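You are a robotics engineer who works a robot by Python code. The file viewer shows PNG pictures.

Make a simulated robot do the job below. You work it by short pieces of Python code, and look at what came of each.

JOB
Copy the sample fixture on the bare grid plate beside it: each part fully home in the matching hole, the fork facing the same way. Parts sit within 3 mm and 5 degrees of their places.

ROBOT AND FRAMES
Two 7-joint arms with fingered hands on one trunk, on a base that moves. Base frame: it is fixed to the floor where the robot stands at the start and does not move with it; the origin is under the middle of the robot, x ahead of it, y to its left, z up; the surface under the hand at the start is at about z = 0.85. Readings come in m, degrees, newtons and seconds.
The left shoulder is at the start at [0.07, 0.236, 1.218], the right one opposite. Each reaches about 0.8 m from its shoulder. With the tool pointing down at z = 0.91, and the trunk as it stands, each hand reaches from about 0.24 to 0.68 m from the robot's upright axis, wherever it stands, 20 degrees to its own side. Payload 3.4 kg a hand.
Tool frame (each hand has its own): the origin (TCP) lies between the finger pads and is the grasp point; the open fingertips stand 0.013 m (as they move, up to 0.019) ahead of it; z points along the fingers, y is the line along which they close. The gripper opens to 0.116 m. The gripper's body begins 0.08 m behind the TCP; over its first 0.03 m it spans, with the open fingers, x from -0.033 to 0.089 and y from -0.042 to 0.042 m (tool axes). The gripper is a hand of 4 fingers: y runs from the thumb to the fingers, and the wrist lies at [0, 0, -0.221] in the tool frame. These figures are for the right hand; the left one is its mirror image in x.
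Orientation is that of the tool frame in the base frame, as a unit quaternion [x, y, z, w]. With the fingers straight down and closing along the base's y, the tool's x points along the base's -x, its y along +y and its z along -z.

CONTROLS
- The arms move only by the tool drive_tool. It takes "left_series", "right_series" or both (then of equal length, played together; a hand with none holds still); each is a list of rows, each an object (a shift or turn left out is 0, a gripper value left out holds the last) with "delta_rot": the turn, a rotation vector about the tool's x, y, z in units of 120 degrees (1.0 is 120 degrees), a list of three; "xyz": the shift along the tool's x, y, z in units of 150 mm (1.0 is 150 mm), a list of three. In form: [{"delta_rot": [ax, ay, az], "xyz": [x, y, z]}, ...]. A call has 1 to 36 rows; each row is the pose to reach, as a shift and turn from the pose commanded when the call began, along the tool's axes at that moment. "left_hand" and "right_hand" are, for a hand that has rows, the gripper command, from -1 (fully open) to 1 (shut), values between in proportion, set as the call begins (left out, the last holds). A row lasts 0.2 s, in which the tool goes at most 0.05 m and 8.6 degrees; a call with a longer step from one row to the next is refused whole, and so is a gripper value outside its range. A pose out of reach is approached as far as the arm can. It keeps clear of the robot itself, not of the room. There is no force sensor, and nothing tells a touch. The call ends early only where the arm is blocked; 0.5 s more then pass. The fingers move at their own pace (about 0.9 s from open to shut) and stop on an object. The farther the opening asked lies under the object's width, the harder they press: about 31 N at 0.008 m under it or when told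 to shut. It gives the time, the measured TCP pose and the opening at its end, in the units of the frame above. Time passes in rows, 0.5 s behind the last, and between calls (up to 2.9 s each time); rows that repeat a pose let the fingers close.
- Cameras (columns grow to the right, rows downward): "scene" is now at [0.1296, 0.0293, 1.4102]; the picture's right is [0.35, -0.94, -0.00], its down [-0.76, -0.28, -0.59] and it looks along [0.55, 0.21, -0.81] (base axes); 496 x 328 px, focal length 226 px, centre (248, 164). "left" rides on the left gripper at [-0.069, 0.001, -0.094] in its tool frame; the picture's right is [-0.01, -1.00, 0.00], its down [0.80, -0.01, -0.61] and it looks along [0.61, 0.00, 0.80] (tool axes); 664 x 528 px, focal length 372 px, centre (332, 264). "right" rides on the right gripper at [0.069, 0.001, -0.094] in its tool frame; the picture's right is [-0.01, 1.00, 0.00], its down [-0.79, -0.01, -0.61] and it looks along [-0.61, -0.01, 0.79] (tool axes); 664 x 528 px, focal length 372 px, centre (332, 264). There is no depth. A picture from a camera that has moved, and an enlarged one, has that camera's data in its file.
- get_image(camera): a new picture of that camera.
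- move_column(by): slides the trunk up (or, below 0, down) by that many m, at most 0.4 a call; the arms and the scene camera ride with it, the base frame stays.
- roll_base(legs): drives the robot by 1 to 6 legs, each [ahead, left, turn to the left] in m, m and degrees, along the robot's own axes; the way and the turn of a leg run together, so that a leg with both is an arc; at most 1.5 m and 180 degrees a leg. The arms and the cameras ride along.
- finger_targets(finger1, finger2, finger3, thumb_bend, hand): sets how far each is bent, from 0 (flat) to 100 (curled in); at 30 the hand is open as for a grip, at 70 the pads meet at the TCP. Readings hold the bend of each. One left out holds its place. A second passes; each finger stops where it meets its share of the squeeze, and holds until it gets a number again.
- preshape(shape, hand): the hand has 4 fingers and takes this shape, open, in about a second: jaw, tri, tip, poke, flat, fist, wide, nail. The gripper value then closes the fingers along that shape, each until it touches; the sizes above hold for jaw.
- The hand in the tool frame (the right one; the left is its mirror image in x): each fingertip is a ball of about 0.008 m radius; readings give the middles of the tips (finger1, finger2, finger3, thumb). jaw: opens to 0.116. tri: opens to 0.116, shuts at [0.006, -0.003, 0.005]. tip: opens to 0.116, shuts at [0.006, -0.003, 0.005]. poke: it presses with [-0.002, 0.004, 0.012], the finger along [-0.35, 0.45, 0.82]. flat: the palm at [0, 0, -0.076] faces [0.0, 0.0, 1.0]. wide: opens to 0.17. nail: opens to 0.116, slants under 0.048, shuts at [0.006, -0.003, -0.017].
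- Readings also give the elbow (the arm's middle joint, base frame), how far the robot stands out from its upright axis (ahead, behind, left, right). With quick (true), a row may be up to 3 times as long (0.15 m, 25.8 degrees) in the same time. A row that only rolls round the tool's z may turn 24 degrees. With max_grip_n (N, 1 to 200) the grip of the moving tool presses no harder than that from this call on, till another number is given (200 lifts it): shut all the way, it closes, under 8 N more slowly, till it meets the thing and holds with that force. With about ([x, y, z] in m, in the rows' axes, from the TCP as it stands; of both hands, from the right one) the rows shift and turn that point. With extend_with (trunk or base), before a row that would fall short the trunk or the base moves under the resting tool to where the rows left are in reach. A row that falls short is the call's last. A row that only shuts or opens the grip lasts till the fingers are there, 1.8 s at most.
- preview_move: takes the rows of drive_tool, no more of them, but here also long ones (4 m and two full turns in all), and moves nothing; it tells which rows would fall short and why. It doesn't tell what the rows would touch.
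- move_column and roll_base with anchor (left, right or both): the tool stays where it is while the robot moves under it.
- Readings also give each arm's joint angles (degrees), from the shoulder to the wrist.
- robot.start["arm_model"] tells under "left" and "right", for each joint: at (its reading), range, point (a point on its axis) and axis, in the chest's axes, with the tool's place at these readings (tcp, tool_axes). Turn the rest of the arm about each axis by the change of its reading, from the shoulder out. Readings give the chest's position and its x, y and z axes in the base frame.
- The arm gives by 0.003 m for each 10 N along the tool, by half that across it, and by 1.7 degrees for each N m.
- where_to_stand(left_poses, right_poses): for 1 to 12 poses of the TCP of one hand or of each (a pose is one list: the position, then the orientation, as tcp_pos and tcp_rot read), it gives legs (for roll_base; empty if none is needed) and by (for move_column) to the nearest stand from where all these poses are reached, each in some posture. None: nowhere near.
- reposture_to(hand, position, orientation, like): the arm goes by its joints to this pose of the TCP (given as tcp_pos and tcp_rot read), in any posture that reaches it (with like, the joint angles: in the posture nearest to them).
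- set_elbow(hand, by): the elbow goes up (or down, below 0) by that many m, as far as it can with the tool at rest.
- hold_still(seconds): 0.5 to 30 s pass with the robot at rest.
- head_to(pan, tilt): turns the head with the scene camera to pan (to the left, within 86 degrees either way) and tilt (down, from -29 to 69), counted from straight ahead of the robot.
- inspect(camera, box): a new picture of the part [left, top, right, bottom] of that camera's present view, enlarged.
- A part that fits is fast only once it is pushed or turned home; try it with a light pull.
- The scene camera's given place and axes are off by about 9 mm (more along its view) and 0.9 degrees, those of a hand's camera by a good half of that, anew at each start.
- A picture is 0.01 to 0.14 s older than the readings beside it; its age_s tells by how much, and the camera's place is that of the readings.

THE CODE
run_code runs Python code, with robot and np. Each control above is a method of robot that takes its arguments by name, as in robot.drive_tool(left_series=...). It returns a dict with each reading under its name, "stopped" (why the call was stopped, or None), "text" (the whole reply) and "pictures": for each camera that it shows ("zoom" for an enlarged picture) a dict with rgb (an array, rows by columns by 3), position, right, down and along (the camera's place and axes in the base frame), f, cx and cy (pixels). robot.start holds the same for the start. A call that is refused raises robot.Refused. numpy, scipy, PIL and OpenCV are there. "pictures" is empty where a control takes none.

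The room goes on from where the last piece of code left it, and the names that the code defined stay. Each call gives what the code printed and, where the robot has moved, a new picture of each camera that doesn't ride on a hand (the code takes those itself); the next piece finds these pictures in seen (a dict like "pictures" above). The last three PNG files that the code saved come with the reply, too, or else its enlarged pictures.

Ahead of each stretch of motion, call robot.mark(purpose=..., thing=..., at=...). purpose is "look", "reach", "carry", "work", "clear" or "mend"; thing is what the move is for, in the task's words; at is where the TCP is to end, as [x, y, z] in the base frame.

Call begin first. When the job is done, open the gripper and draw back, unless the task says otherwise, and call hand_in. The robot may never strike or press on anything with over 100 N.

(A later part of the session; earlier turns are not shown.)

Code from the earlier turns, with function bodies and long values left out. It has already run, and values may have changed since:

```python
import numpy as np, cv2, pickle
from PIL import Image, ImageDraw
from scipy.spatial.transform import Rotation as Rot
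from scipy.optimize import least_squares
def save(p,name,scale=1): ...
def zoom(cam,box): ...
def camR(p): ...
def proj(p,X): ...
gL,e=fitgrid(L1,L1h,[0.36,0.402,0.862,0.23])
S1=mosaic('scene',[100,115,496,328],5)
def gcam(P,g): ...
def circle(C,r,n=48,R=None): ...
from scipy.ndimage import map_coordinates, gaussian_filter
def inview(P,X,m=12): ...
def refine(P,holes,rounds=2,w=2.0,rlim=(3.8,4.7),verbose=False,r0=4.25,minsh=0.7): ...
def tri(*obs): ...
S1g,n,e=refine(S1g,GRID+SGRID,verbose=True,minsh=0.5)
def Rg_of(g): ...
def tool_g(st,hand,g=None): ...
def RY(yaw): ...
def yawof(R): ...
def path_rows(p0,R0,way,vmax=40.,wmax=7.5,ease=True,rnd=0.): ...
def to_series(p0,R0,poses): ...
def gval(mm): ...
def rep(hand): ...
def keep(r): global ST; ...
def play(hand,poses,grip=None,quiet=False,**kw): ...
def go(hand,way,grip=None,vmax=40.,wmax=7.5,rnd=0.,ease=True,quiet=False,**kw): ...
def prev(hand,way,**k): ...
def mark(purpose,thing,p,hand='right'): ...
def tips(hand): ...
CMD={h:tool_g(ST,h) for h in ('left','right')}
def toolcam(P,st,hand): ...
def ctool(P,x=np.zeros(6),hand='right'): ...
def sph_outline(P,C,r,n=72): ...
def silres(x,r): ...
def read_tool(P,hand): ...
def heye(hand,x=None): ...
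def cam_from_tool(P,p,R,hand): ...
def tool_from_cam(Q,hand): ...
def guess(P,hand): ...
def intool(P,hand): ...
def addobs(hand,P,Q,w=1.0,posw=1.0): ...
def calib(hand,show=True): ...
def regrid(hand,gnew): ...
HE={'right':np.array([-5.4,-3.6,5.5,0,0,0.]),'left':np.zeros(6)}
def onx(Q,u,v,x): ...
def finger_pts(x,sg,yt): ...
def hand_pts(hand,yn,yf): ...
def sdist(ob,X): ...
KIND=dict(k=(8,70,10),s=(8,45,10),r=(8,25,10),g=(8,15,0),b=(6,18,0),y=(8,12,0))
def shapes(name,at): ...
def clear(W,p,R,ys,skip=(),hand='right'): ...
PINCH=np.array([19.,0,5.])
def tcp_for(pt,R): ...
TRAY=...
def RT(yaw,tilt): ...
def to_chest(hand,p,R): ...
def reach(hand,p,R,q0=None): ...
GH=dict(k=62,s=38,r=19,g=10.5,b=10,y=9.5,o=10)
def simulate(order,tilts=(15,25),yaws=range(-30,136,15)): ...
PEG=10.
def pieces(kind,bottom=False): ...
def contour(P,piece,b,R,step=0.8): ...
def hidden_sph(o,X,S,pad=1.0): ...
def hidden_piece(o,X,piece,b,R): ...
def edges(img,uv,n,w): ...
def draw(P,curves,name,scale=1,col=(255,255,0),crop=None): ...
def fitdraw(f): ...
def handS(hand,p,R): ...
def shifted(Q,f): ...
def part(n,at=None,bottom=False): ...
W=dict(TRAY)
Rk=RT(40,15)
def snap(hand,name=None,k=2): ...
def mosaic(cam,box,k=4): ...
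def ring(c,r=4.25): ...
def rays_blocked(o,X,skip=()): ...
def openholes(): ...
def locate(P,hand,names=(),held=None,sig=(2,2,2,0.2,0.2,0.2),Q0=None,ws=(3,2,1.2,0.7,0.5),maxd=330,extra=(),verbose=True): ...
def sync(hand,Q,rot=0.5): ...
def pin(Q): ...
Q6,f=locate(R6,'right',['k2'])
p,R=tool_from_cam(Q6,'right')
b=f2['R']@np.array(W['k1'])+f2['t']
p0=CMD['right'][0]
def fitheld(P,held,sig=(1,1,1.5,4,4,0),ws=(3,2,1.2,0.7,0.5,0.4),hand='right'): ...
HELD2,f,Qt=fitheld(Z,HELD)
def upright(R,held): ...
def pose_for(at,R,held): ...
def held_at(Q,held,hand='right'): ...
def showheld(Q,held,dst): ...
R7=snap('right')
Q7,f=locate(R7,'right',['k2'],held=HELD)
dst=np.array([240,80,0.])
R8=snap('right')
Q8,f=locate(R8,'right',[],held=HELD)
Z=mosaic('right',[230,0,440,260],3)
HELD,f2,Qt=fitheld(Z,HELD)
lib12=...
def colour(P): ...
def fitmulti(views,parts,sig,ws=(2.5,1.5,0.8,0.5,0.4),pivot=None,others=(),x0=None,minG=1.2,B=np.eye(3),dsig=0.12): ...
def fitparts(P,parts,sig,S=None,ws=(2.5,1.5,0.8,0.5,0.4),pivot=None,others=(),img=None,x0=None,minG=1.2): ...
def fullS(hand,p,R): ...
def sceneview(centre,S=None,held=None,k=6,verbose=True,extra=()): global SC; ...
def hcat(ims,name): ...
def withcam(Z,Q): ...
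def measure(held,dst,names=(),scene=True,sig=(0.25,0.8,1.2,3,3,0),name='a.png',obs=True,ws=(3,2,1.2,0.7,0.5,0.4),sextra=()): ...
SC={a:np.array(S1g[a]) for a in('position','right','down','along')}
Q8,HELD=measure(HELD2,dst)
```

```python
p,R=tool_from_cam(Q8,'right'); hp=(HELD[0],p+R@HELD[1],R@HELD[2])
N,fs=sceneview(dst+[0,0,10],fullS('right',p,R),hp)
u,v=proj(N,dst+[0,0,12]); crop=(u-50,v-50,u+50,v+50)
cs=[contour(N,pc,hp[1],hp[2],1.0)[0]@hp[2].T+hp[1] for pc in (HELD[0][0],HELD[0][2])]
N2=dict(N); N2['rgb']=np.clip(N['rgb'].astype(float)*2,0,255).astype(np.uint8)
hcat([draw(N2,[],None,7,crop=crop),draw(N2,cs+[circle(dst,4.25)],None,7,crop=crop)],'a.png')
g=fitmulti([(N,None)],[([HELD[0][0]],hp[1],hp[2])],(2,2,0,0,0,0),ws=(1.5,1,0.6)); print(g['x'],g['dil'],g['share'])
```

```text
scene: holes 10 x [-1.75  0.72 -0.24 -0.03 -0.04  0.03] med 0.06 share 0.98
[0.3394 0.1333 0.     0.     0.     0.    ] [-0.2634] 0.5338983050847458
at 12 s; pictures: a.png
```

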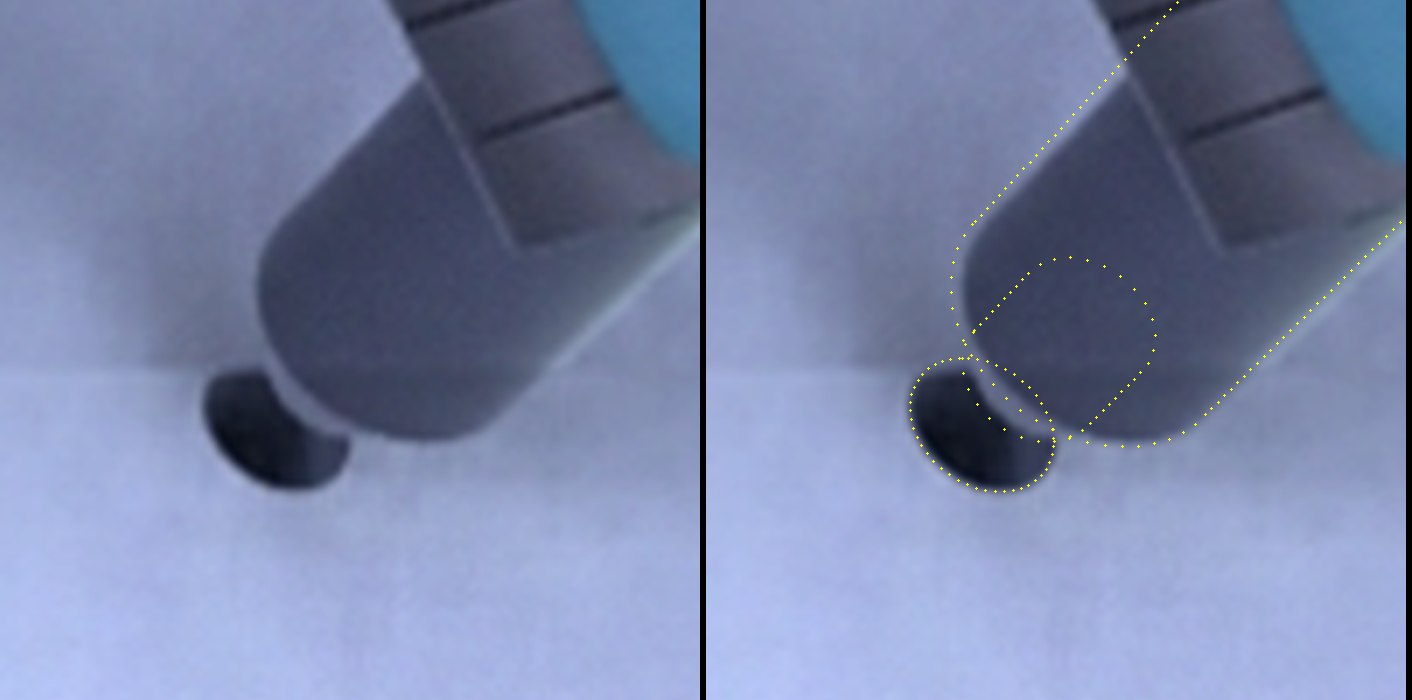

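```python
sync('right',Q8)
pz=lambda z:pose_for(dst+[-0.15,0,z],Rk,HELD)
r=play('right',[pz(13.5),pz(12),pz(9.5),pz(6.5)])
Q9,H9=measure(HELD,dst)
```

```text
right t 13.6 pos [228.86  92.56  76.34] rot [14.31  6.68 39.76] err [-0.17  0.41  0.33] w 10.2 q [  70   56  -81  124 -109   75  117] stop None
locate: holes 6 x [-1.19 -0.59  0.26  0.    0.01  0.  ] sd [0.15 0.21 0.29 0.12 0.11 0.06] med 0.03 share 1.0
scene: holes 10 x [-1.49  0.7  -0.3  -0.04 -0.03  0.01] med 0.05 share 0.98
held: x [-0.12 -0.04  0.1   0.09 -0.07  0.  ] sd [0.21 0.04 0.22 0.06 0.14 0.  ] dil [-0.12  0.02] share [0.89, 0.33]
base [-0.09  0.63  6.64] tip [-0.13  0.6  -3.36] lean deg [0.21 0.2 ]
at 14 s; pictures: scene, a.png
```

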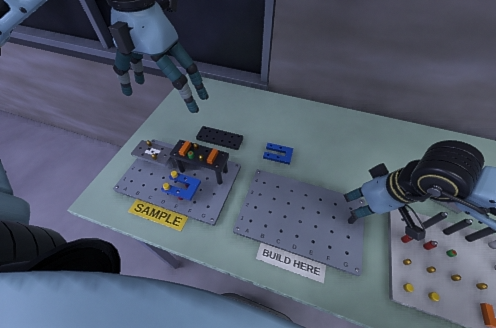

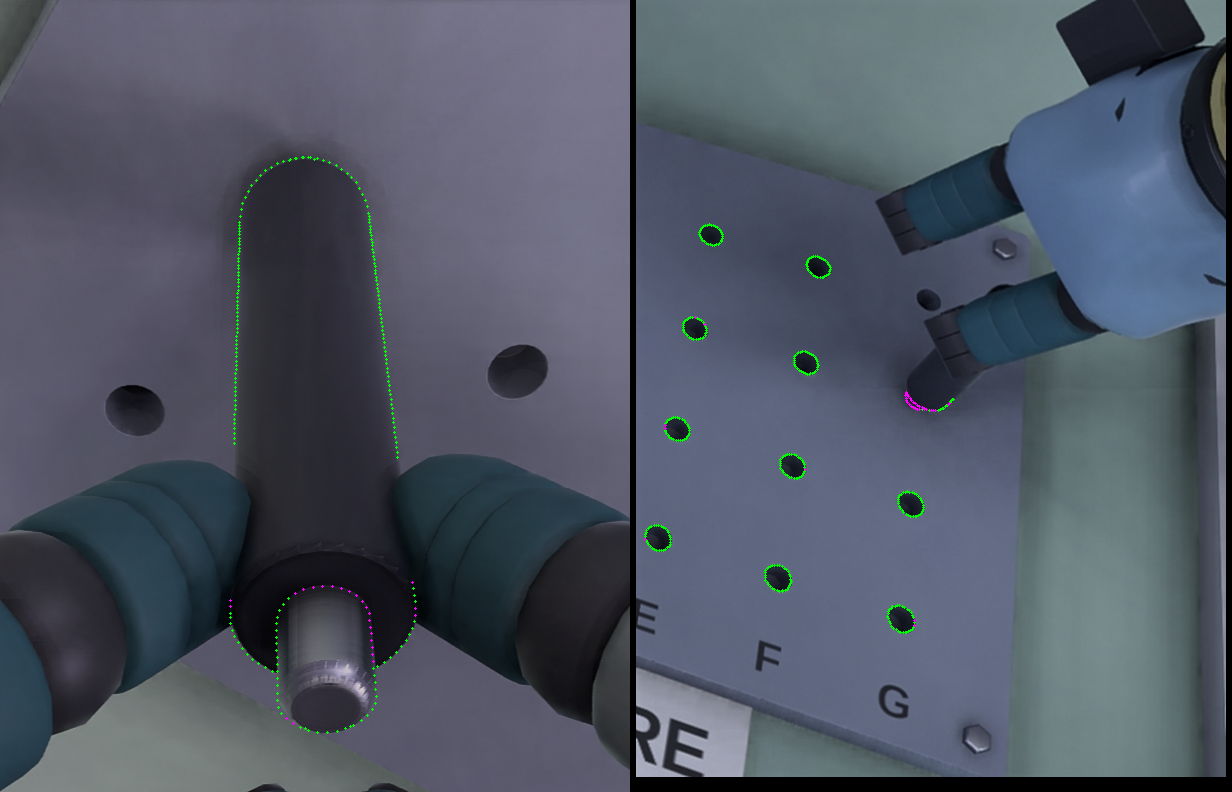

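```python
mark('work','black post',pz(0)[0])
r=play('right',[pz(2),pz(-2),pz(-5)]); print(tips('right'))
Q10,H10=measure(H9,dst,obs=False)
```

```text
right t 14.5 pos [227.54  89.88  67.74] rot [14.3   6.57 39.76] err [-1.49 -2.27  3.23] w 10.1 q [  69   56  -82  124 -110   74  117] stop None
[[ 19.3  10.3   4.4]
 [-19.3   4.4   3.2]
 [-18.3  -4.8   2.8]
 [ 18.3 -13.3   3. ]]
locate: holes 4 x [-1.91 -0.46  0.15 -0.01 -0.06 -0.08] sd [0.23 0.25 0.62 0.2  0.18 0.07] med 0.03 share 1.0
scene: holes 9 x [-1.05  1.45 -0.55 -0.05 -0.01  0.02] med 0.05 share 0.99
held: x [-0.01 -0.02  0.73 -0.44  0.04  0.  ] sd [0.21 0.04 0.22 0.07 0.14 0.  ] dil [-0.1 -0. ] share [0.88, 0.5]
base [ 0.18 -0.01 -0.56] tip [  0.23   0.03 -10.56] lean deg [-0.27 -0.22]
at 15 s; pictures: scene, a.png
```

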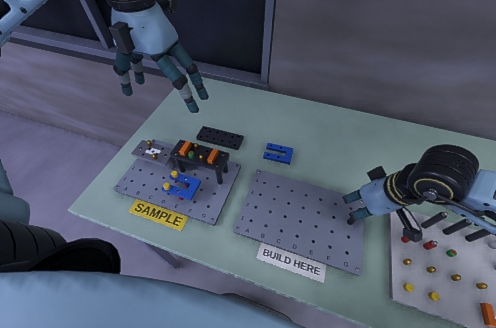

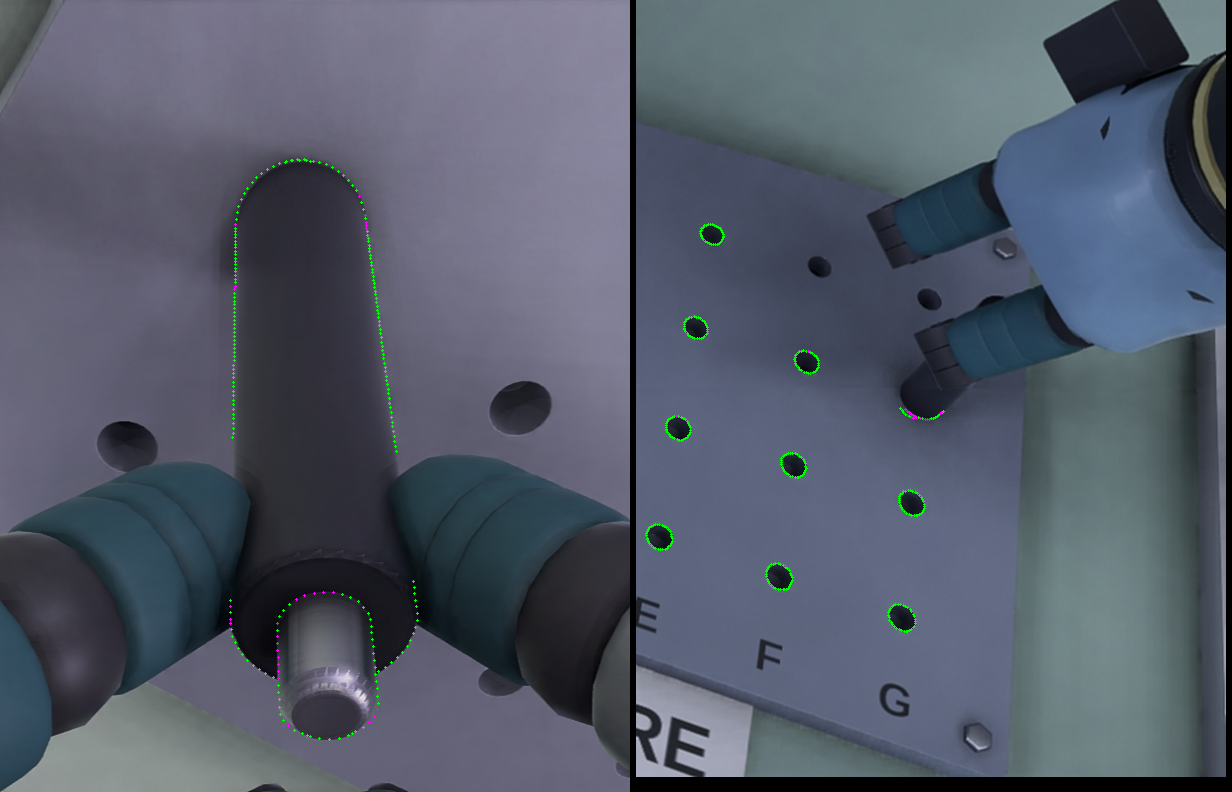

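```python
r=play('right',[pz(-1),pz(2.0)]); print(tips('right'))
Q11,H11=measure(H10,dst,obs=False); print(pin(Q10),pin(Q11),pin(Q9))
```

```text
right t 15.4 pos [228.32  91.96  71.04] rot [14.52  6.54 39.6 ] err [-0.72 -0.19 -0.47] w 10.1 q [  69   57  -82  124 -110   74  117] stop None
[[ 19.3  10.3   4.4]
 [-19.3   4.4   3.2]
 [-18.3  -4.8   2.8]
 [ 19.5 -12.9   3.7]]
locate: holes 4 x [-0.13 -0.97  0.03 -0.02 -0.06 -0.02] sd [0.22 0.26 0.63 0.2  0.18 0.07] med 0.02 share 1.0
scene: holes 9 x [-1.52  0.75 -0.31 -0.04 -0.03  0.02] med 0.06 share 0.97
held: x [-0.05  0.01 -0.6   0.76 -0.58  0.  ] sd [0.19 0.04 0.21 0.07 0.14 0.  ] dil [-0.09 -0.01] share [0.96, 0.75]
base [0.3  0.6  1.54] tip [ 0.19  0.65 -8.46] lean deg [ 0.63 -0.31]
[239.6884  78.8391  58.2351] [240.7023  79.3907  60.9321] [239.929   79.9174  66.1637]
at 15 s; pictures: scene, a.png
```

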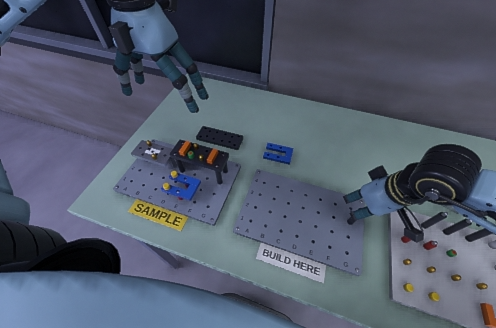

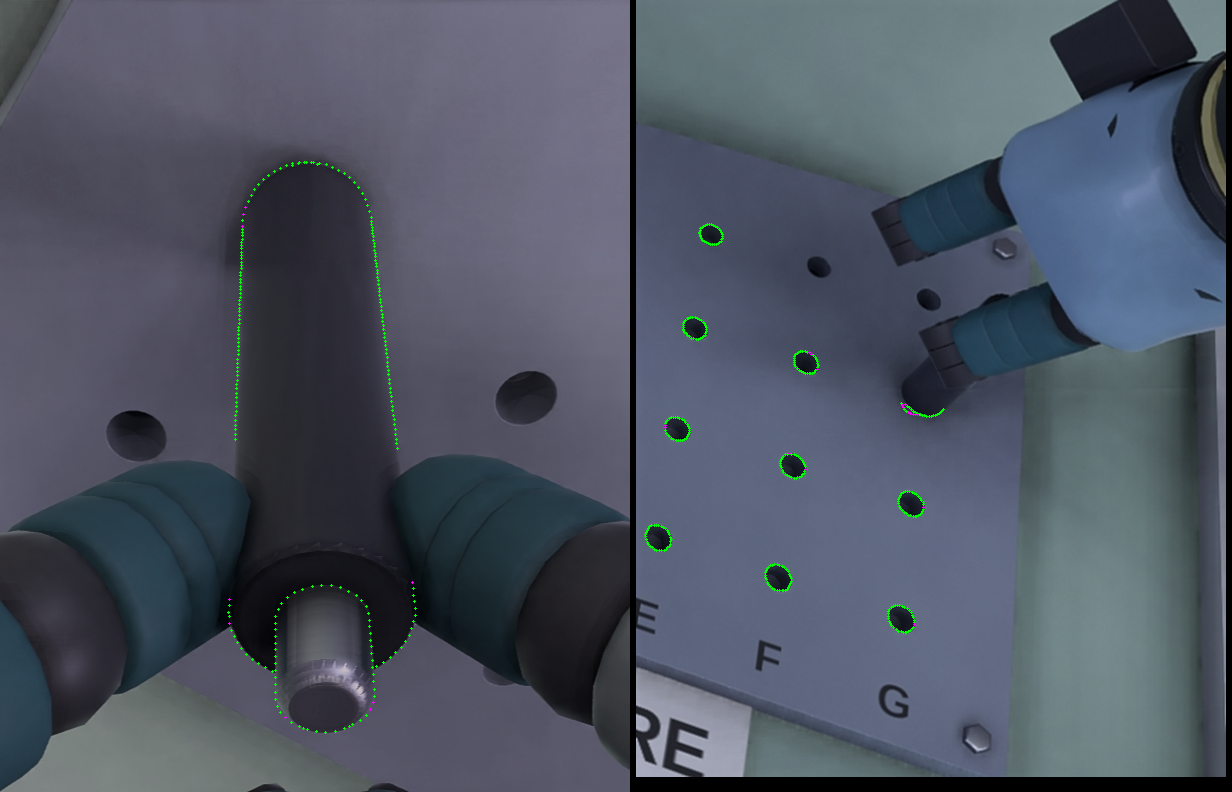

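```python
mark('mend','black post',pz(0)[0])
r=play('right',[pz(7),pz(12),pz(12),pz(7),pz(1),pz(-4),pz(-9)]); print(tips('right'))
Q12,H12=measure(H11,dst,obs=False); print(pin(Q12))
```

```text
right t 17.3 pos [228.13  91.59  67.74] rot [14.62  6.29 39.76] err [-0.9  -0.56  7.23] w 10.6 q [  69   56  -82  124 -111   74  117] stop None
[[ 19.3  10.3   4.4]
 [-19.3   4.4   3.2]
 [-18.3  -4.8   2.8]
 [ 18.2 -13.1   2.6]]
locate: holes 3 x [ 0.   -0.1  -1.    0.   -0.05  0.02] sd [0.32 0.25 0.66 0.2  0.19 0.12] med 0.02 share 1.0
scene: holes 9 x [-0.91  1.97 -0.65 -0.07 -0.02  0.02] med 0.06 share 0.98
held: x [ 0.   -0.18  1.17 -0.26  0.83  0.  ] sd [0.21 0.04 0.24 0.07 0.14 0.  ] dil [-0.1  -0.01] share [0.96, 0.48]
base [ 0.19  0.58 -0.58] tip [  0.23   0.58 -10.58] lean deg [-0.22  0.01]
[239.5703  79.5971  57.6495]
at 17 s; pictures: scene, a.png
```

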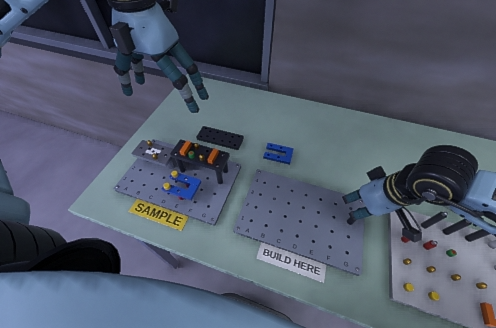

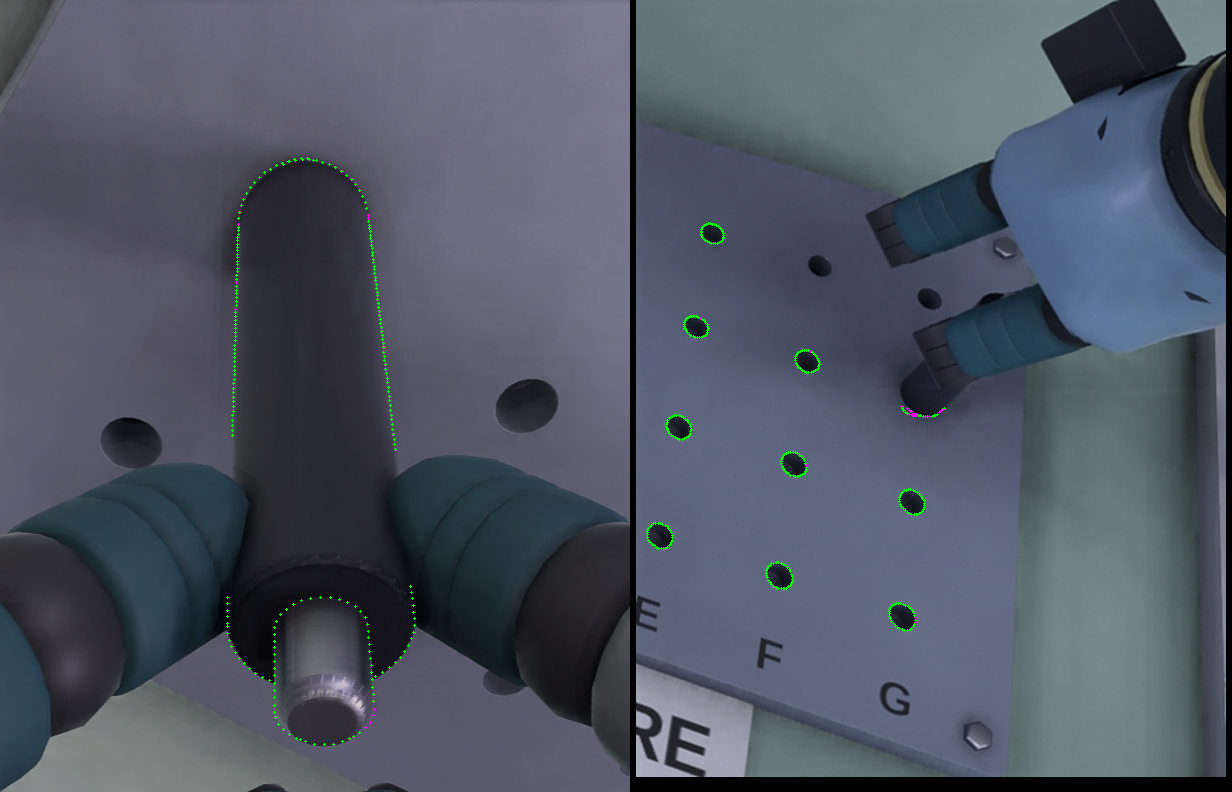

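```python
mark('work','black post',pz(0)[0])
r=play('right',[pz(-3),pz(0.9)]); print(tips('right'))
Q13,H13=measure(H12,dst,obs=False); print(pin(Q13))
```

```text
right t 18.2 pos [229.15  90.65  71.24] rot [14.65  6.53 39.65] err [ 0.12 -1.5   0.83] w 10.7 q [  69   57  -81  124 -111   75  117] stop None
[[ 19.1  12.1   4.3]
 [-19.3   4.4   3.2]
 [-18.3  -4.8   2.8]
 [ 18.2 -13.1   2.6]]
locate: holes 4 x [ 0.43 -0.72  0.63 -0.03 -0.03 -0.03] sd [0.22 0.26 0.63 0.2  0.18 0.07] med 0.03 share 1.0
scene: holes 9 x [-1.42  0.89 -0.39 -0.04 -0.03  0.03] med 0.05 share 0.99
held: x [-0.07  0.33 -0.76  0.03 -0.2   0.  ] sd [0.2  0.04 0.22 0.07 0.15 0.  ] dil [-0.13 -0.01] share [0.89, 0.6]
base [0.24 0.61 0.94] tip [ 0.2   0.62 -9.06] lean deg [ 0.2  -0.03]
[240.2462  79.8504  59.9332]
at 18 s; pictures: scene, a.png
```

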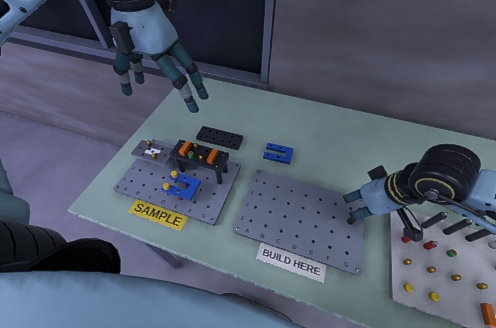

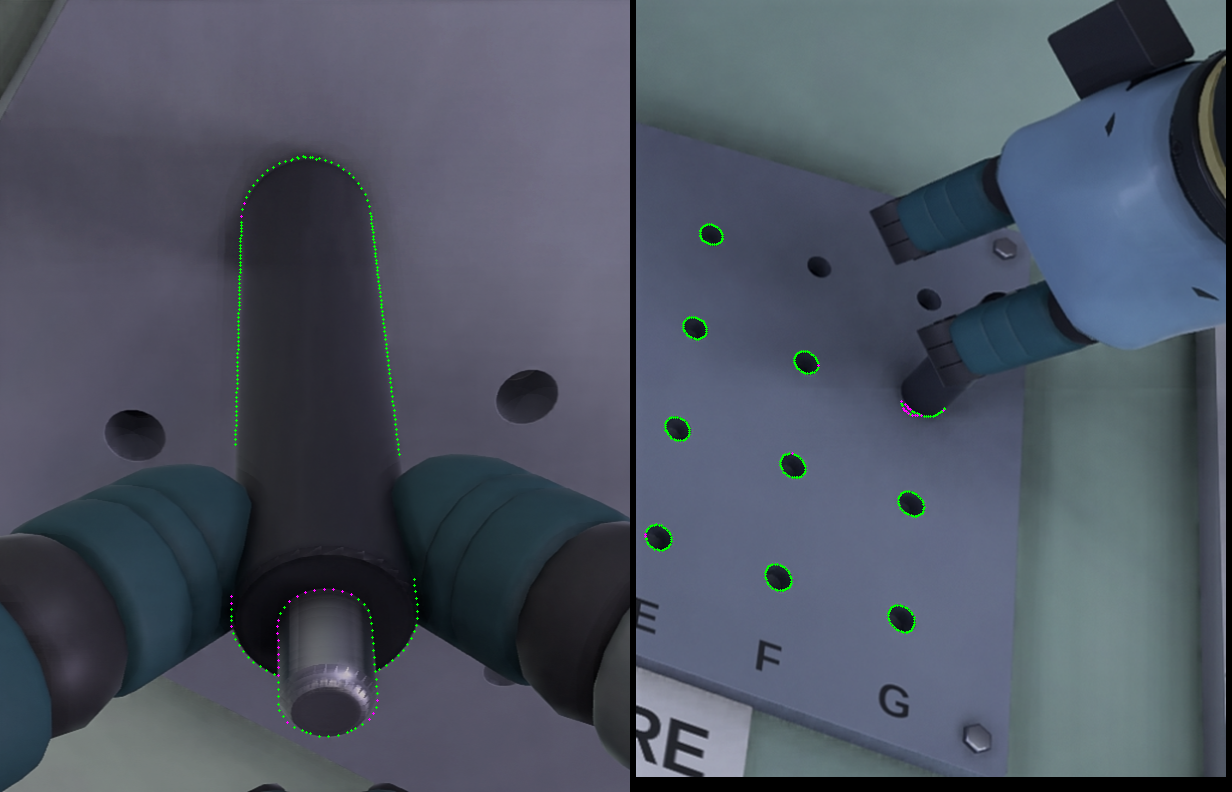

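```python
r=play('right',[pz(-2.5)])
W['k1']=tuple(dst)
def grasp_pose(n,R,h=None): return tcp_for(np.array(W[n])+[0,0,GH[n[0]] if h is None else h],R),R
def pathclear(poses,ys,skip=(),hand='right',held=None):
    best=(1e9,None,None); P=[CMD[hand]]+list(poses)
    for i in range(1,len(P)):
        for t in (0.25,0.5,0.75,1):
            p=P[i-1][0]*(1-t)+P[i][0]*t; R=P[i][1]; c=clear(W,p,R,ys,skip,hand)
            if held is not None:
                X=np.array([p+R@(held[1]+held[2]@[0,0,s]) for s in(-6,4,14)])
                for n,at in W.items():
                    if n in skip: continue
                    for ob in shapes(n,at):
                        d=(sdist(ob,X)-[4,8,8]).min()
                        if d<c[0]: c=(d,n+'/held')
            if c[0]<best[0]: best=(round(c[0],1),c[1],i)
    return best
GH['k']=60
p0,R0=CMD['right']; g=grasp_pose('k2',Rk)
poses=[(p0+[0,0,1.5],R0)]+path_rows(p0+[0,0,1.5],R0,[(p0+[0,0,50],R0),(g[0]+[0,0,48],Rk),g],rnd=14)
print(len(poses),pathclear(poses,[(23,23)]))
mark('clear','black post',p0+[0,0,50])
```

```text
right t 19.0 pos [228.34  92.06  68.44] rot [14.63  6.41 39.6 ] err [-0.69 -0.09  1.43] w 11.0 q [  69   56  -81  124 -111   74  117] stop None
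9 (np.float64(6.2), 'k1', 2)
at 19 s; pictures: scene
```

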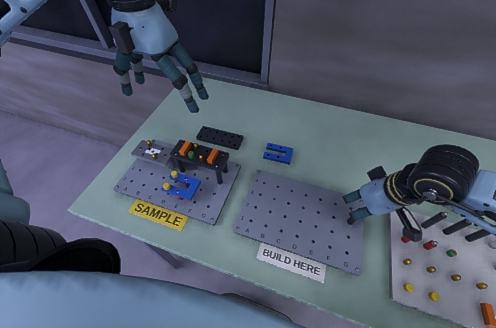

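```python
def letgo(n,up=45,op=30,wait=2,ease=1.5):
    p0,R0=CMD['right']; mark('clear',NAME[n[0]],p0+[0,0,up])
    play('right',[(p0+[0,0,ease],R0)]*wait+[(p0+[0,0,up*t],R0) for t in(0.35,1.0)],grip=gval(op))
NAME=dict(k='black post',s='silver post',r='red post',g='green button',b='brass pin',y='yellow cap',o='orange block')
def check(n,name='a.png',names=()):
    P=mosaic('right',[0,0,664,264],2); Q,f=locate(P,'right',names); p,R=tool_from_cam(Q,'right')
    if f is not None and f['share']>0.8 and f['sd'][3:].max()<0.12: addobs('right',P,Q)
    pt=part(n); S=fullS('right',p,R); N,fs=sceneview(np.array(W[n],float)+[0,0,KIND[n[0]][1]/2],S)
    views=[(Q,handS('right',p,R))]+([(N,S)] if fs is not None and fs['share']>0.6 else [])
    g=fitmulti(views,[pt],(0.2,0.2,2,1,1,0),ws=(2,1.2,0.7,0.5))
    print('placed',n,'x',g['x'].round(2),'sd',g['sd'].round(2),'share',[round(v['share'],2) for v in g['V']])
    ims=[draw(Q,(fitdraw(f) if f else [])+fitdraw(g['V'][0]),None,crop=(300,0,1100,528))]
    if fs is not None: ims.append(draw(N,fitdraw(fs)+(fitdraw(g['V'][1]) if len(views)>1 else []),None))
    hcat(ims,name); return Q
letgo('k1'); Q=check('k1')
x,g=calib('right')
```

```text
right t 20.4 pos [230.07  89.73 111.44] rot [14.63  6.41 39.6 ] err [ 1.04 -2.43 -0.57] w 31.3 q [  72   57  -77  126 -105   80  117] stop None
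locate: holes 8 x [-0.41 -0.52 -0.18  0.01 -0.08 -0.  ] sd [0.13 0.22 0.17 0.1  0.07 0.04] med 0.03 share 1.0
scene: holes 8 x [-1.44  0.76 -0.37 -0.02 -0.02  0.02] med 0.05 share 0.99
placed k1 x [ 0.22  0.36 -0.28 -0.08 -0.03  0.  ] sd [0.05 0.06 0.16 0.08 0.08 0.  ] share [0.9, 0.87]
HE [-7.25 -2.69  4.3  -0.1   0.1  -0.01] grid [355.85 394.34 864.11  12.6    7.78] sd [0.23 0.27 0.41 0.06 0.05 0.14 0.76 0.58 0.5  0.14 0.14]
[[-0.    0.   -0.    0.02  0.07  0.  ]
 [ 0.31  0.14  0.08 -0.31  0.05 -0.11]
 [-0.33  0.07  0.34 -0.15  0.03  0.  ]
 [ 1.05  0.5  -0.1   0.19  0.18  0.07]
 [-0.05 -0.37  0.39  0.21  0.04  0.09]
 [ 0.08  0.28 -1.05  0.06 -0.   -0.04]
 [-0.79 -0.31  0.36 -0.05  0.02 -0.  ]
 [-0.14 -0.25  0.01 -0.04 -0.07 -0.01]]
at 20 s; pictures: scene, a.png
```

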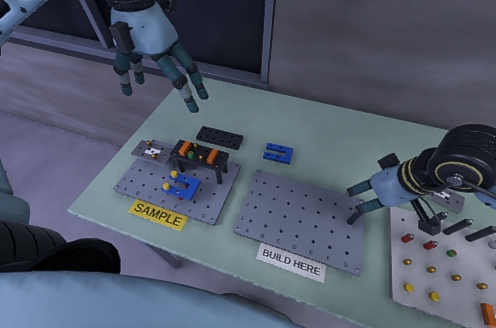

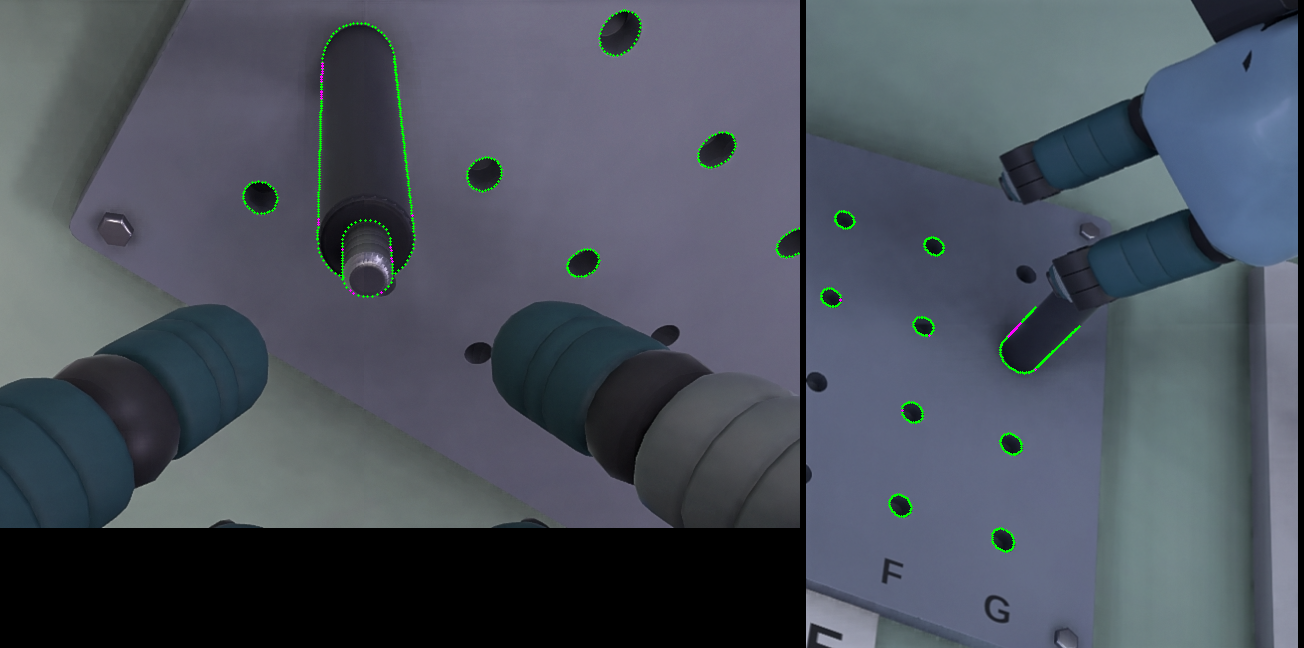

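```python
HE['right']=x; regrid('right',g); sync('right',Q)
def reach_for(n,R,via=None,op=30,h=None,above=44,names=None,rnd=14,minclear=1.5,run=True):
    g=grasp_pose(n,R,h); way=list(via or [])+[(g[0]+[0,0,above],R),g]
    poses=path_rows(*CMD['right'],way,rnd=rnd); c=pathclear(poses,[(op/2+8,op/2+8)]); print('rows',len(poses),'clear',c)
    p0,R0=CMD['right']; t=robot.preview_move(right_series=to_series(p0,R0,poses))['text']
    if 'every row is in reach' not in t: print(t); return None
    if c[0]<minclear or not run: return None
    mark('reach',NAME[n[0]],g[0]); play('right',poses,grip=gval(op))
    return look_pick(n,R,h,names)
def look_pick(n,R,h=None,names=None):
    P=mosaic('right',[0,0,664,264],2)
    Q,f=locate(P,'right',[n]+list(names or []),maxd=220)
    print('pinch off',(pin(Q)-np.array(W[n])).round(2),'rot err',np.degrees(Rot.from_matrix(tool_from_cam(Q,'right')[1]@R.T).as_rotvec()).round(2))
    draw(Q,fitdraw(f),'a.png'); return Q
Q=reach_for('k2',Rk,names=['k3'])
```

```text
rows 7 clear (np.float64(7.0), 'k2', 7)
right t 22.3 pos [408.39 144.97  70.89] rot [14.5   5.24 39.73] err [-0.65 -0.59  1.14] w 31.1 q [ 68  75 -77 108 -96  69  82] stop None
locate: holes 0 x [-0.82 -0.07 -0.13  0.06 -0.1   0.06] sd [0.02 0.06 0.08 0.08 0.06 0.1 ] med 0.04 share 0.96
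pinch off [-0.45 -0.22 60.76] rot err [-0.04  0.13 -0.03]
at 22 s; pictures: scene, a.png
```

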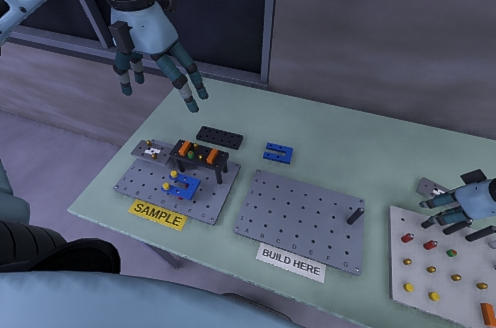

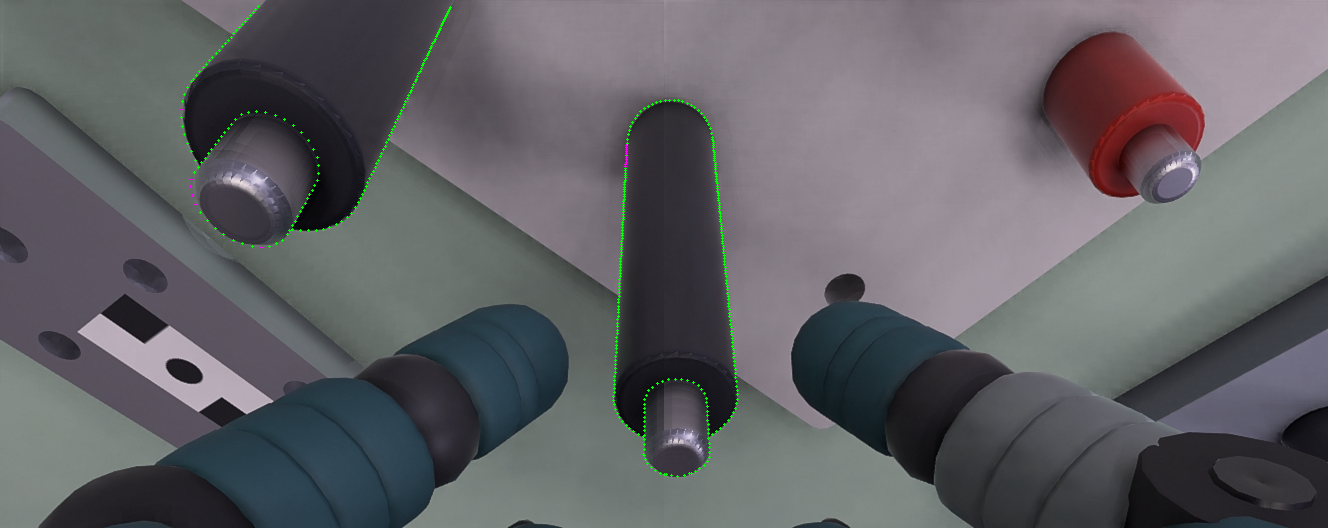

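```python
def close_on(n,Q,R,h=None,rows=3,grip=1.0,**kw):
    sync('right',Q); g=grasp_pose(n,R,h)
    play('right',[g]*rows,grip=grip,**kw); print('tips',tips('right')[[0,3]].round(1).tolist())
    return (pieces(n[0],True),R.T@(np.array(W[n])+[0,0,1.3]-g[0]),R.T)
def carry(n,held,dst,R,lift=28,over=30,hover=14.5,via=None,rnd=12,minclear=1.5,ys=None):
    dst=np.array(dst,float); p0,R0=CMD['right']; src=W.pop(n); rr=KIND[n[0]][0] if n[0]!='o' else 20
    first=[(p0+[0,0,z],R0) for z in(5,14)]
    way=[(p0+[0,0,lift],R0)]+list(via or [])+[pose_for(dst+[0,0,over],R,held),pose_for(dst+[0,0,hover],R,held)]
    poses=first+path_rows(*first[-1],way,rnd=rnd)
    c=pathclear(poses,[(rr+5,5)],held=held); print('rows',len(poses),'clear',c)
    t=robot.preview_move(right_series=to_series(p0,R0,poses))['text']
    if 'every row is in reach' not in t or c[0]<minclear: print(t); W[n]=src; return False
    mark('carry',NAME[n[0]],pose_for(dst,R,held)[0]); play('right',poses); return True
HELD=close_on('k2',Q,Rk); dst=np.array([240,120,0.])
if carry('k2',HELD,dst,Rk,over=34):
    Q,HELD=measure(HELD,dst,names=['k1'],sig=(0.4,1.2,1.0,3,3,0))
```

```text
right t 23.5 pos [408.64 144.71  69.89] rot [14.49  5.13 39.73] err [-0.4  -0.86  0.14] w 11.2 q [ 67  75 -77 107 -96  69  82] stop None
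tips [[18.3, 16.3, 5.3], [19.2, -14.9, 5.1]]
rows 9 clear (np.float64(11.9), 'k3', 1)
right t 26.0 pos [226.51 133.98  82.19] rot [14.49  5.13 39.73] err [-2.52  0.91 -0.76] w 9.4 q [  73   51  -80  115 -108   77  113] stop None
locate: holes 4 x [-0.07  0.82 -0.17 -0.17  0.13  0.09] sd [0.13 0.04 0.2  0.06 0.05 0.05] med 0.04 share 0.91
scene: holes 10 x [-1.72  0.53  0.03 -0.02 -0.03  0.01] med 0.05 share 0.99
held: x [ 0.22  0.99 -1.14 -2.85  0.14  0.  ] sd [0.15 0.04 0.17 0.06 0.15 0.  ] dil [-0.04 -0.19] share [0.92, 0.75]
base [-0.2   2.29 13.06] tip [0.24 2.62 3.07] lean deg [-2.49 -1.91]
at 26 s; pictures: scene, a.png
```

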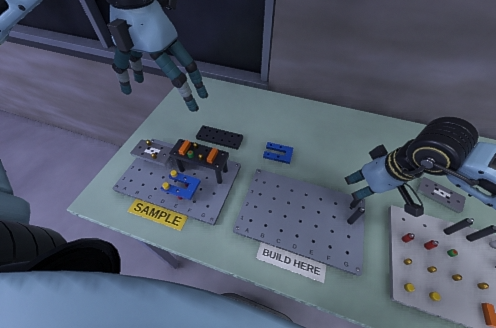

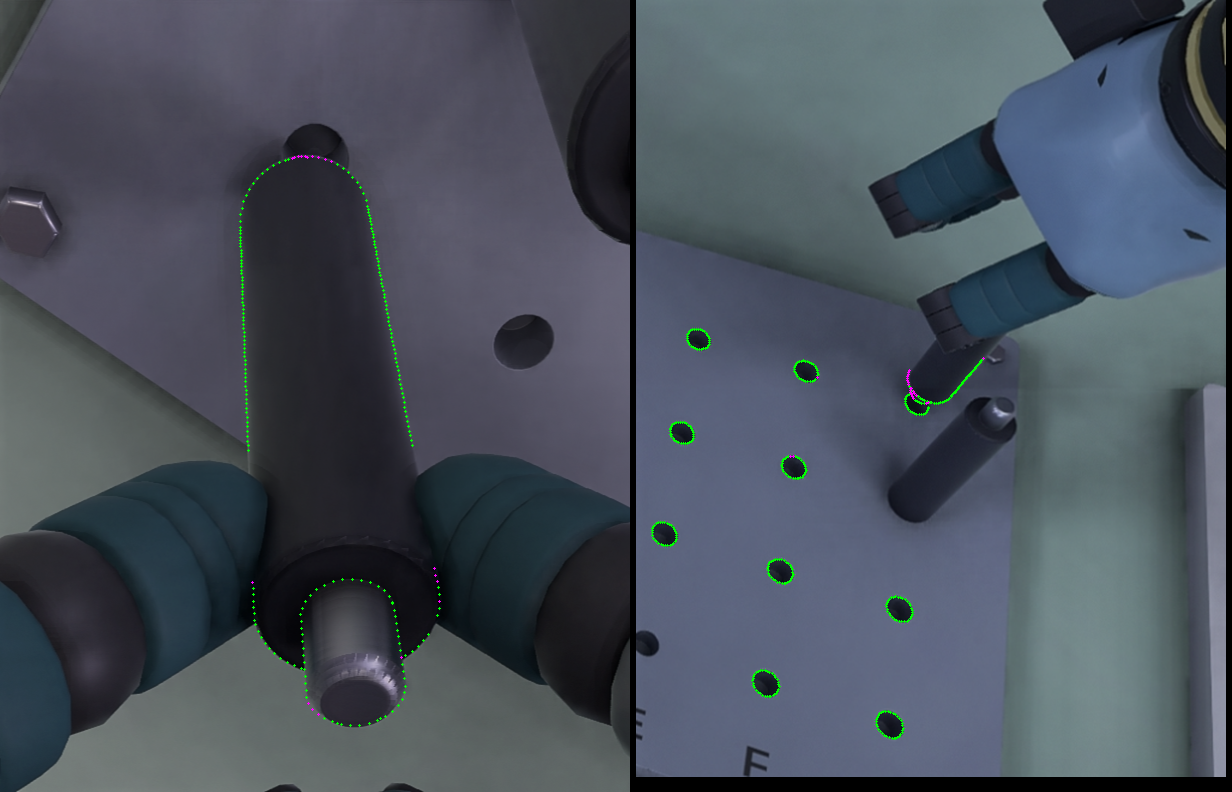

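```python
def start_in(Q,held,dst,R,zs=(13,11.8,9.5,6.0),bias=(0,0),names=(),scene=True):
    sync('right',Q); d=np.array(dst,float)+[bias[0],bias[1],0]
    play('right',[pose_for(d+[0,0,z],R,held) for z in zs])
    Q2,h2=measure(held,dst,names=names,scene=scene,sig=(0.25,0.6,0.8,2,2,0)); b,a=held_at(Q2,h2); b=b-dst
    ok=b[2]<zs[-1]+1.3 and np.hypot(*(b-a*PEG*0.6)[:2])<1.3
    return Q2,h2,ok
def seat(n,held,dst,R,depth=-3.0,bias=(0,0)):
    d=np.array(dst,float)+[bias[0],bias[1],0]; mark('work',NAME[n[0]],pose_for(d,R,held)[0])
    play('right',[pose_for(d+[0,0,z],R,held) for z in (1,depth)]); W[n]=tuple(dst)
Q2,H2,ok=start_in(Q,HELD,dst,Rk,names=['k1']); print(ok)
if ok:
    seat('k2',HELD,dst,Rk); letgo('k2'); Q=check('k2','b.png',names=['k1']); sync('right',Q)
```

```text
right t 27.2 pos [230.82 133.53  78.59] rot [13.47  7.71 39.36] err [ 0.45 -0.33  3.03] w 9.4 q [  72   52  -80  114 -105   75  110] stop None
locate: holes 5 x [-0.62  0.19  0.51 -0.08  0.21  0.14] sd [0.14 0.03 0.19 0.05 0.04 0.05] med 0.04 share 0.94
scene: holes 10 x [-1.28  1.24 -0.37 -0.04 -0.02  0.01] med 0.06 share 0.97
held: x [ 0.13 -0.02  0.32 -0.23  0.03  0.  ] sd [0.13 0.04 0.14 0.06 0.12 0.  ] dil [-0.03 -0.2 ] share [0.93, 0.68]
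base [1.87 0.11 9.53] tip [ 1.98  0.16 -0.47] lean deg [-0.62 -0.26]
False
at 27 s; pictures: scene, a.png
```

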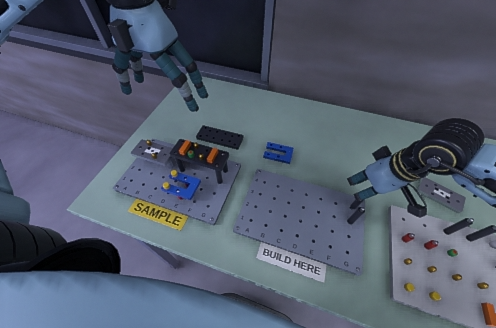

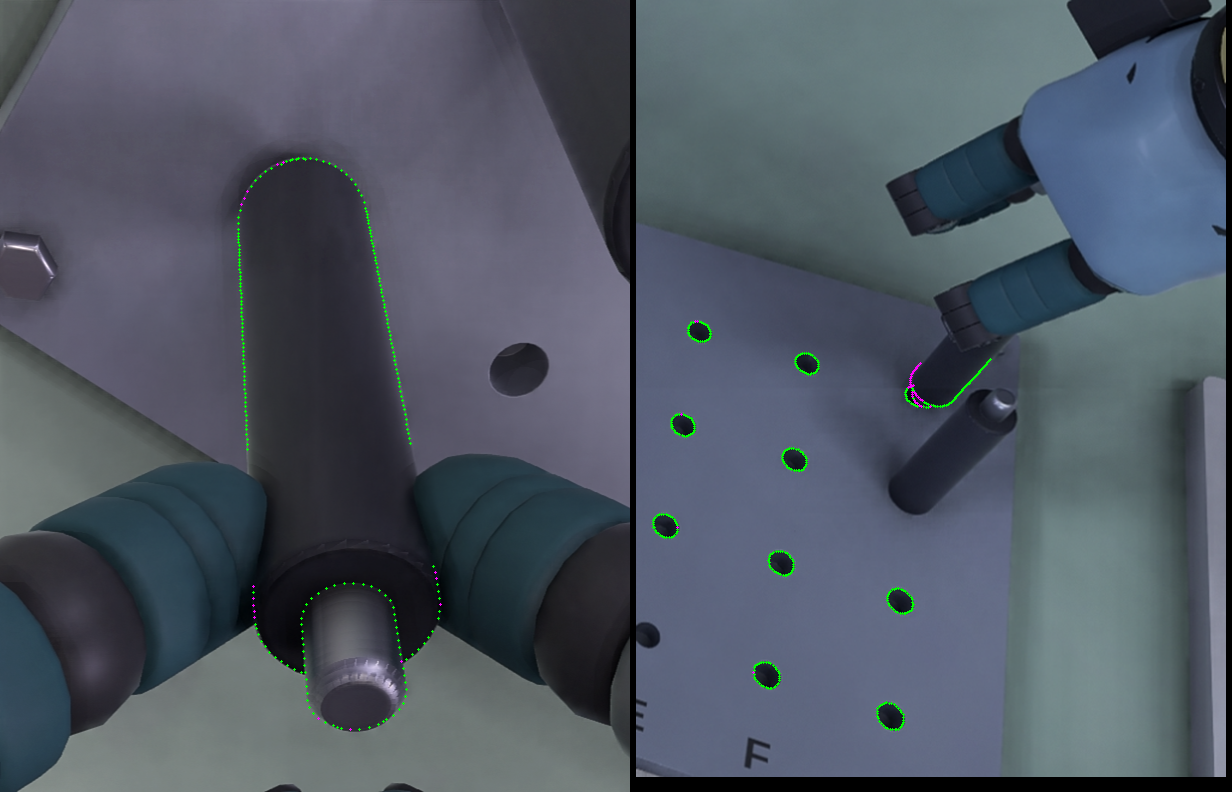

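```python
p,R=tool_from_cam(Q2,'right'); print(p-CMD['right'][0],np.degrees(Rot.from_matrix(R@CMD['right'][1].T).as_rotvec()))
mark('mend','black post',pose_for(dst,Rk,HELD)[0])
play('right',[pose_for(dst+[-0.5,0,11.0],Rk,HELD),pose_for(dst+[-1.7,0,11.3],Rk,HELD)])
Q3_,H3=measure(H2,dst,names=['k1'],sig=(0.25,0.6,0.8,2,2,0))
p,R=tool_from_cam(Q3_,'right'); print(p-CMD['right'][0],np.degrees(Rot.from_matrix(R@CMD['right'][1].T).as_rotvec()))
```

```text
[ 1.2971 -0.2419  3.1673] [ 0.1346 -0.4233 -0.2836]
right t 28.1 pos [229.88 134.35  81.29] rot [13.36  7.73 39.37] err [1.21 0.49 0.43] w 9.4 q [  72   52  -79  114 -105   76  111] stop None
locate: holes 5 x [-0.5   1.17 -0.91 -0.13  0.07  0.06] sd [0.13 0.03 0.19 0.05 0.04 0.05] med 0.04 share 0.93
scene: holes 10 x [-1.52  0.54 -0.03 -0.01 -0.02  0.01] med 0.06 share 0.98
held: x [ 0.01 -0.03 -0.41  0.25  0.04  0.  ] sd [0.13 0.04 0.14 0.06 0.13 0.  ] dil [-0.04 -0.2 ] share [0.91, 0.69]
base [ 1.19 -0.2  12.05] tip [ 1.28 -0.2   2.05] lean deg [-0.52 -0.04]
[ 2.3782 -0.3666  0.7878] [ 0.1121 -0.4906 -0.2469]
at 28 s; pictures: scene, a.png
```

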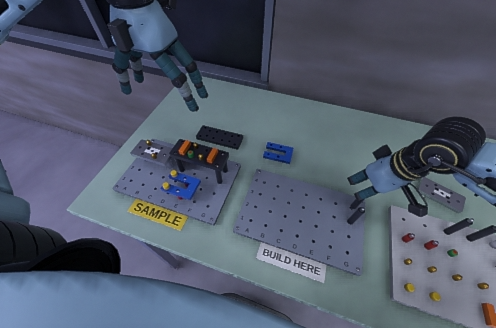

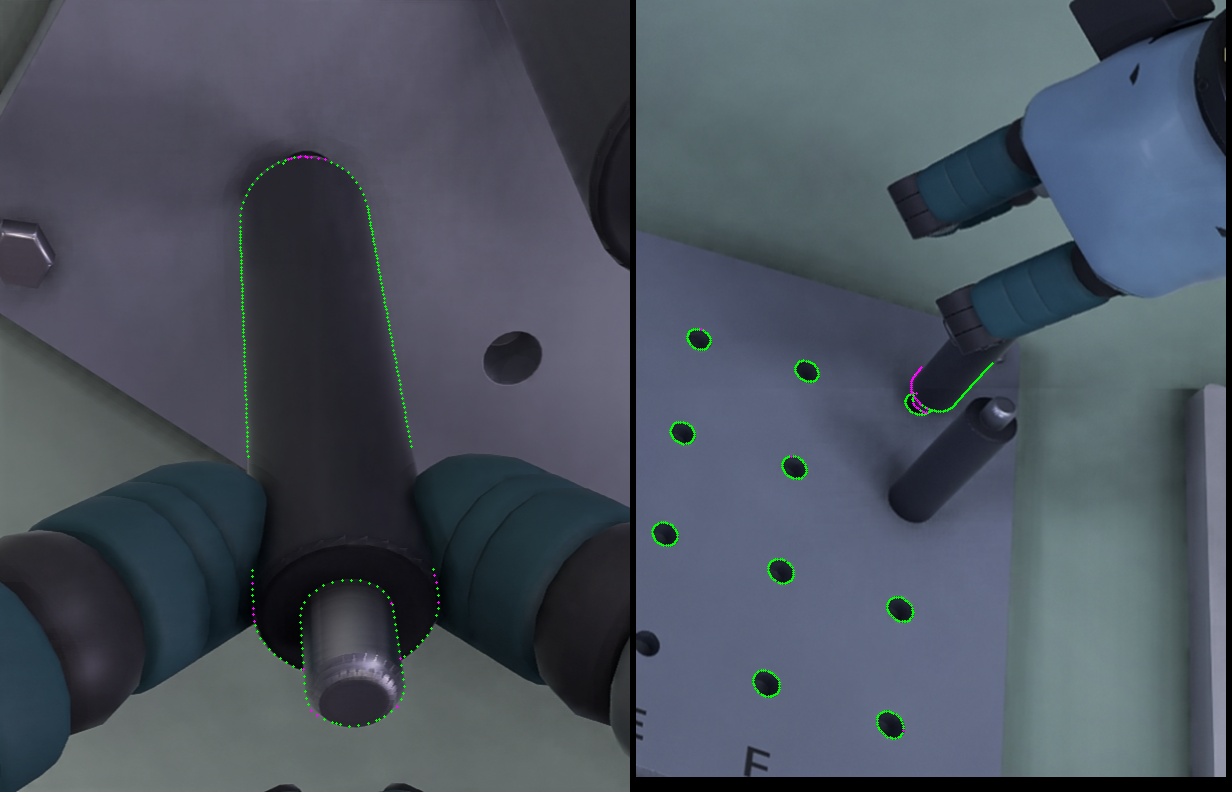

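```python
HELD=H3
Q2,H2,ok=start_in(Q3_,HELD,dst,Rk,zs=(11.5,10.5,8.5,6),names=['k1']); print(ok)
if ok:
    seat('k2',HELD,dst,Rk); letgo('k2'); Q=check('k2','b.png',names=['k1']); sync('right',Q)
```

```text
right t 29.4 pos [230.61 133.98  73.69] rot [13.3   8.21 39.88] err [ 0.18  0.28 -1.99] w 9.4 q [  71   52  -80  113 -105   75  110] stop None
locate: holes 5 x [ 0.59 -0.14  0.   -0.09  0.04  0.16] sd [0.14 0.03 0.18 0.05 0.04 0.05] med 0.04 share 0.92
scene: holes 10 x [-1.53  0.49 -0.08 -0.02 -0.01  0.01] med 0.05 share 0.99
held: x [-0.01 -0.01 -0.06 -0.14  0.32  0.  ] sd [0.13 0.04 0.14 0.06 0.12 0.  ] dil [-0.02 -0.14] share [0.96, 0.68]
base [-0.55  0.06  4.87] tip [-0.49 -0.01 -5.12] lean deg [-0.35  0.36]
True
right t 30.4 pos [229.03 133.31  69.29] rot [13.4   8.08 39.88] err [-1.4  -0.39  2.61] w 9.5 q [  70   52  -80  113 -106   74  110] stop None
right t 31.8 pos [230.3  133.03 109.39] rot [13.51  8.06 39.62] err [-0.13 -0.68 -2.29] w 31.1 q [  75   52  -78  114 -101   78  110] stop None
locate: holes 7 x [-0.22  0.02  0.51 -0.    0.16  0.1 ] sd [0.1  0.05 0.21 0.04 0.04 0.03] med 0.04 share 0.97
scene: holes 8 x [-1.45  0.54 -0.07 -0.01 -0.02  0.01] med 0.06 share 0.99
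placed k2 x [-0.3   0.11 -0.2   0.04 -0.31  0.  ] sd [0.05 0.06 0.13 0.07 0.07 0.  ] share [0.91, 0.86]
at 32 s; pictures: scene, a.png, b.png
```

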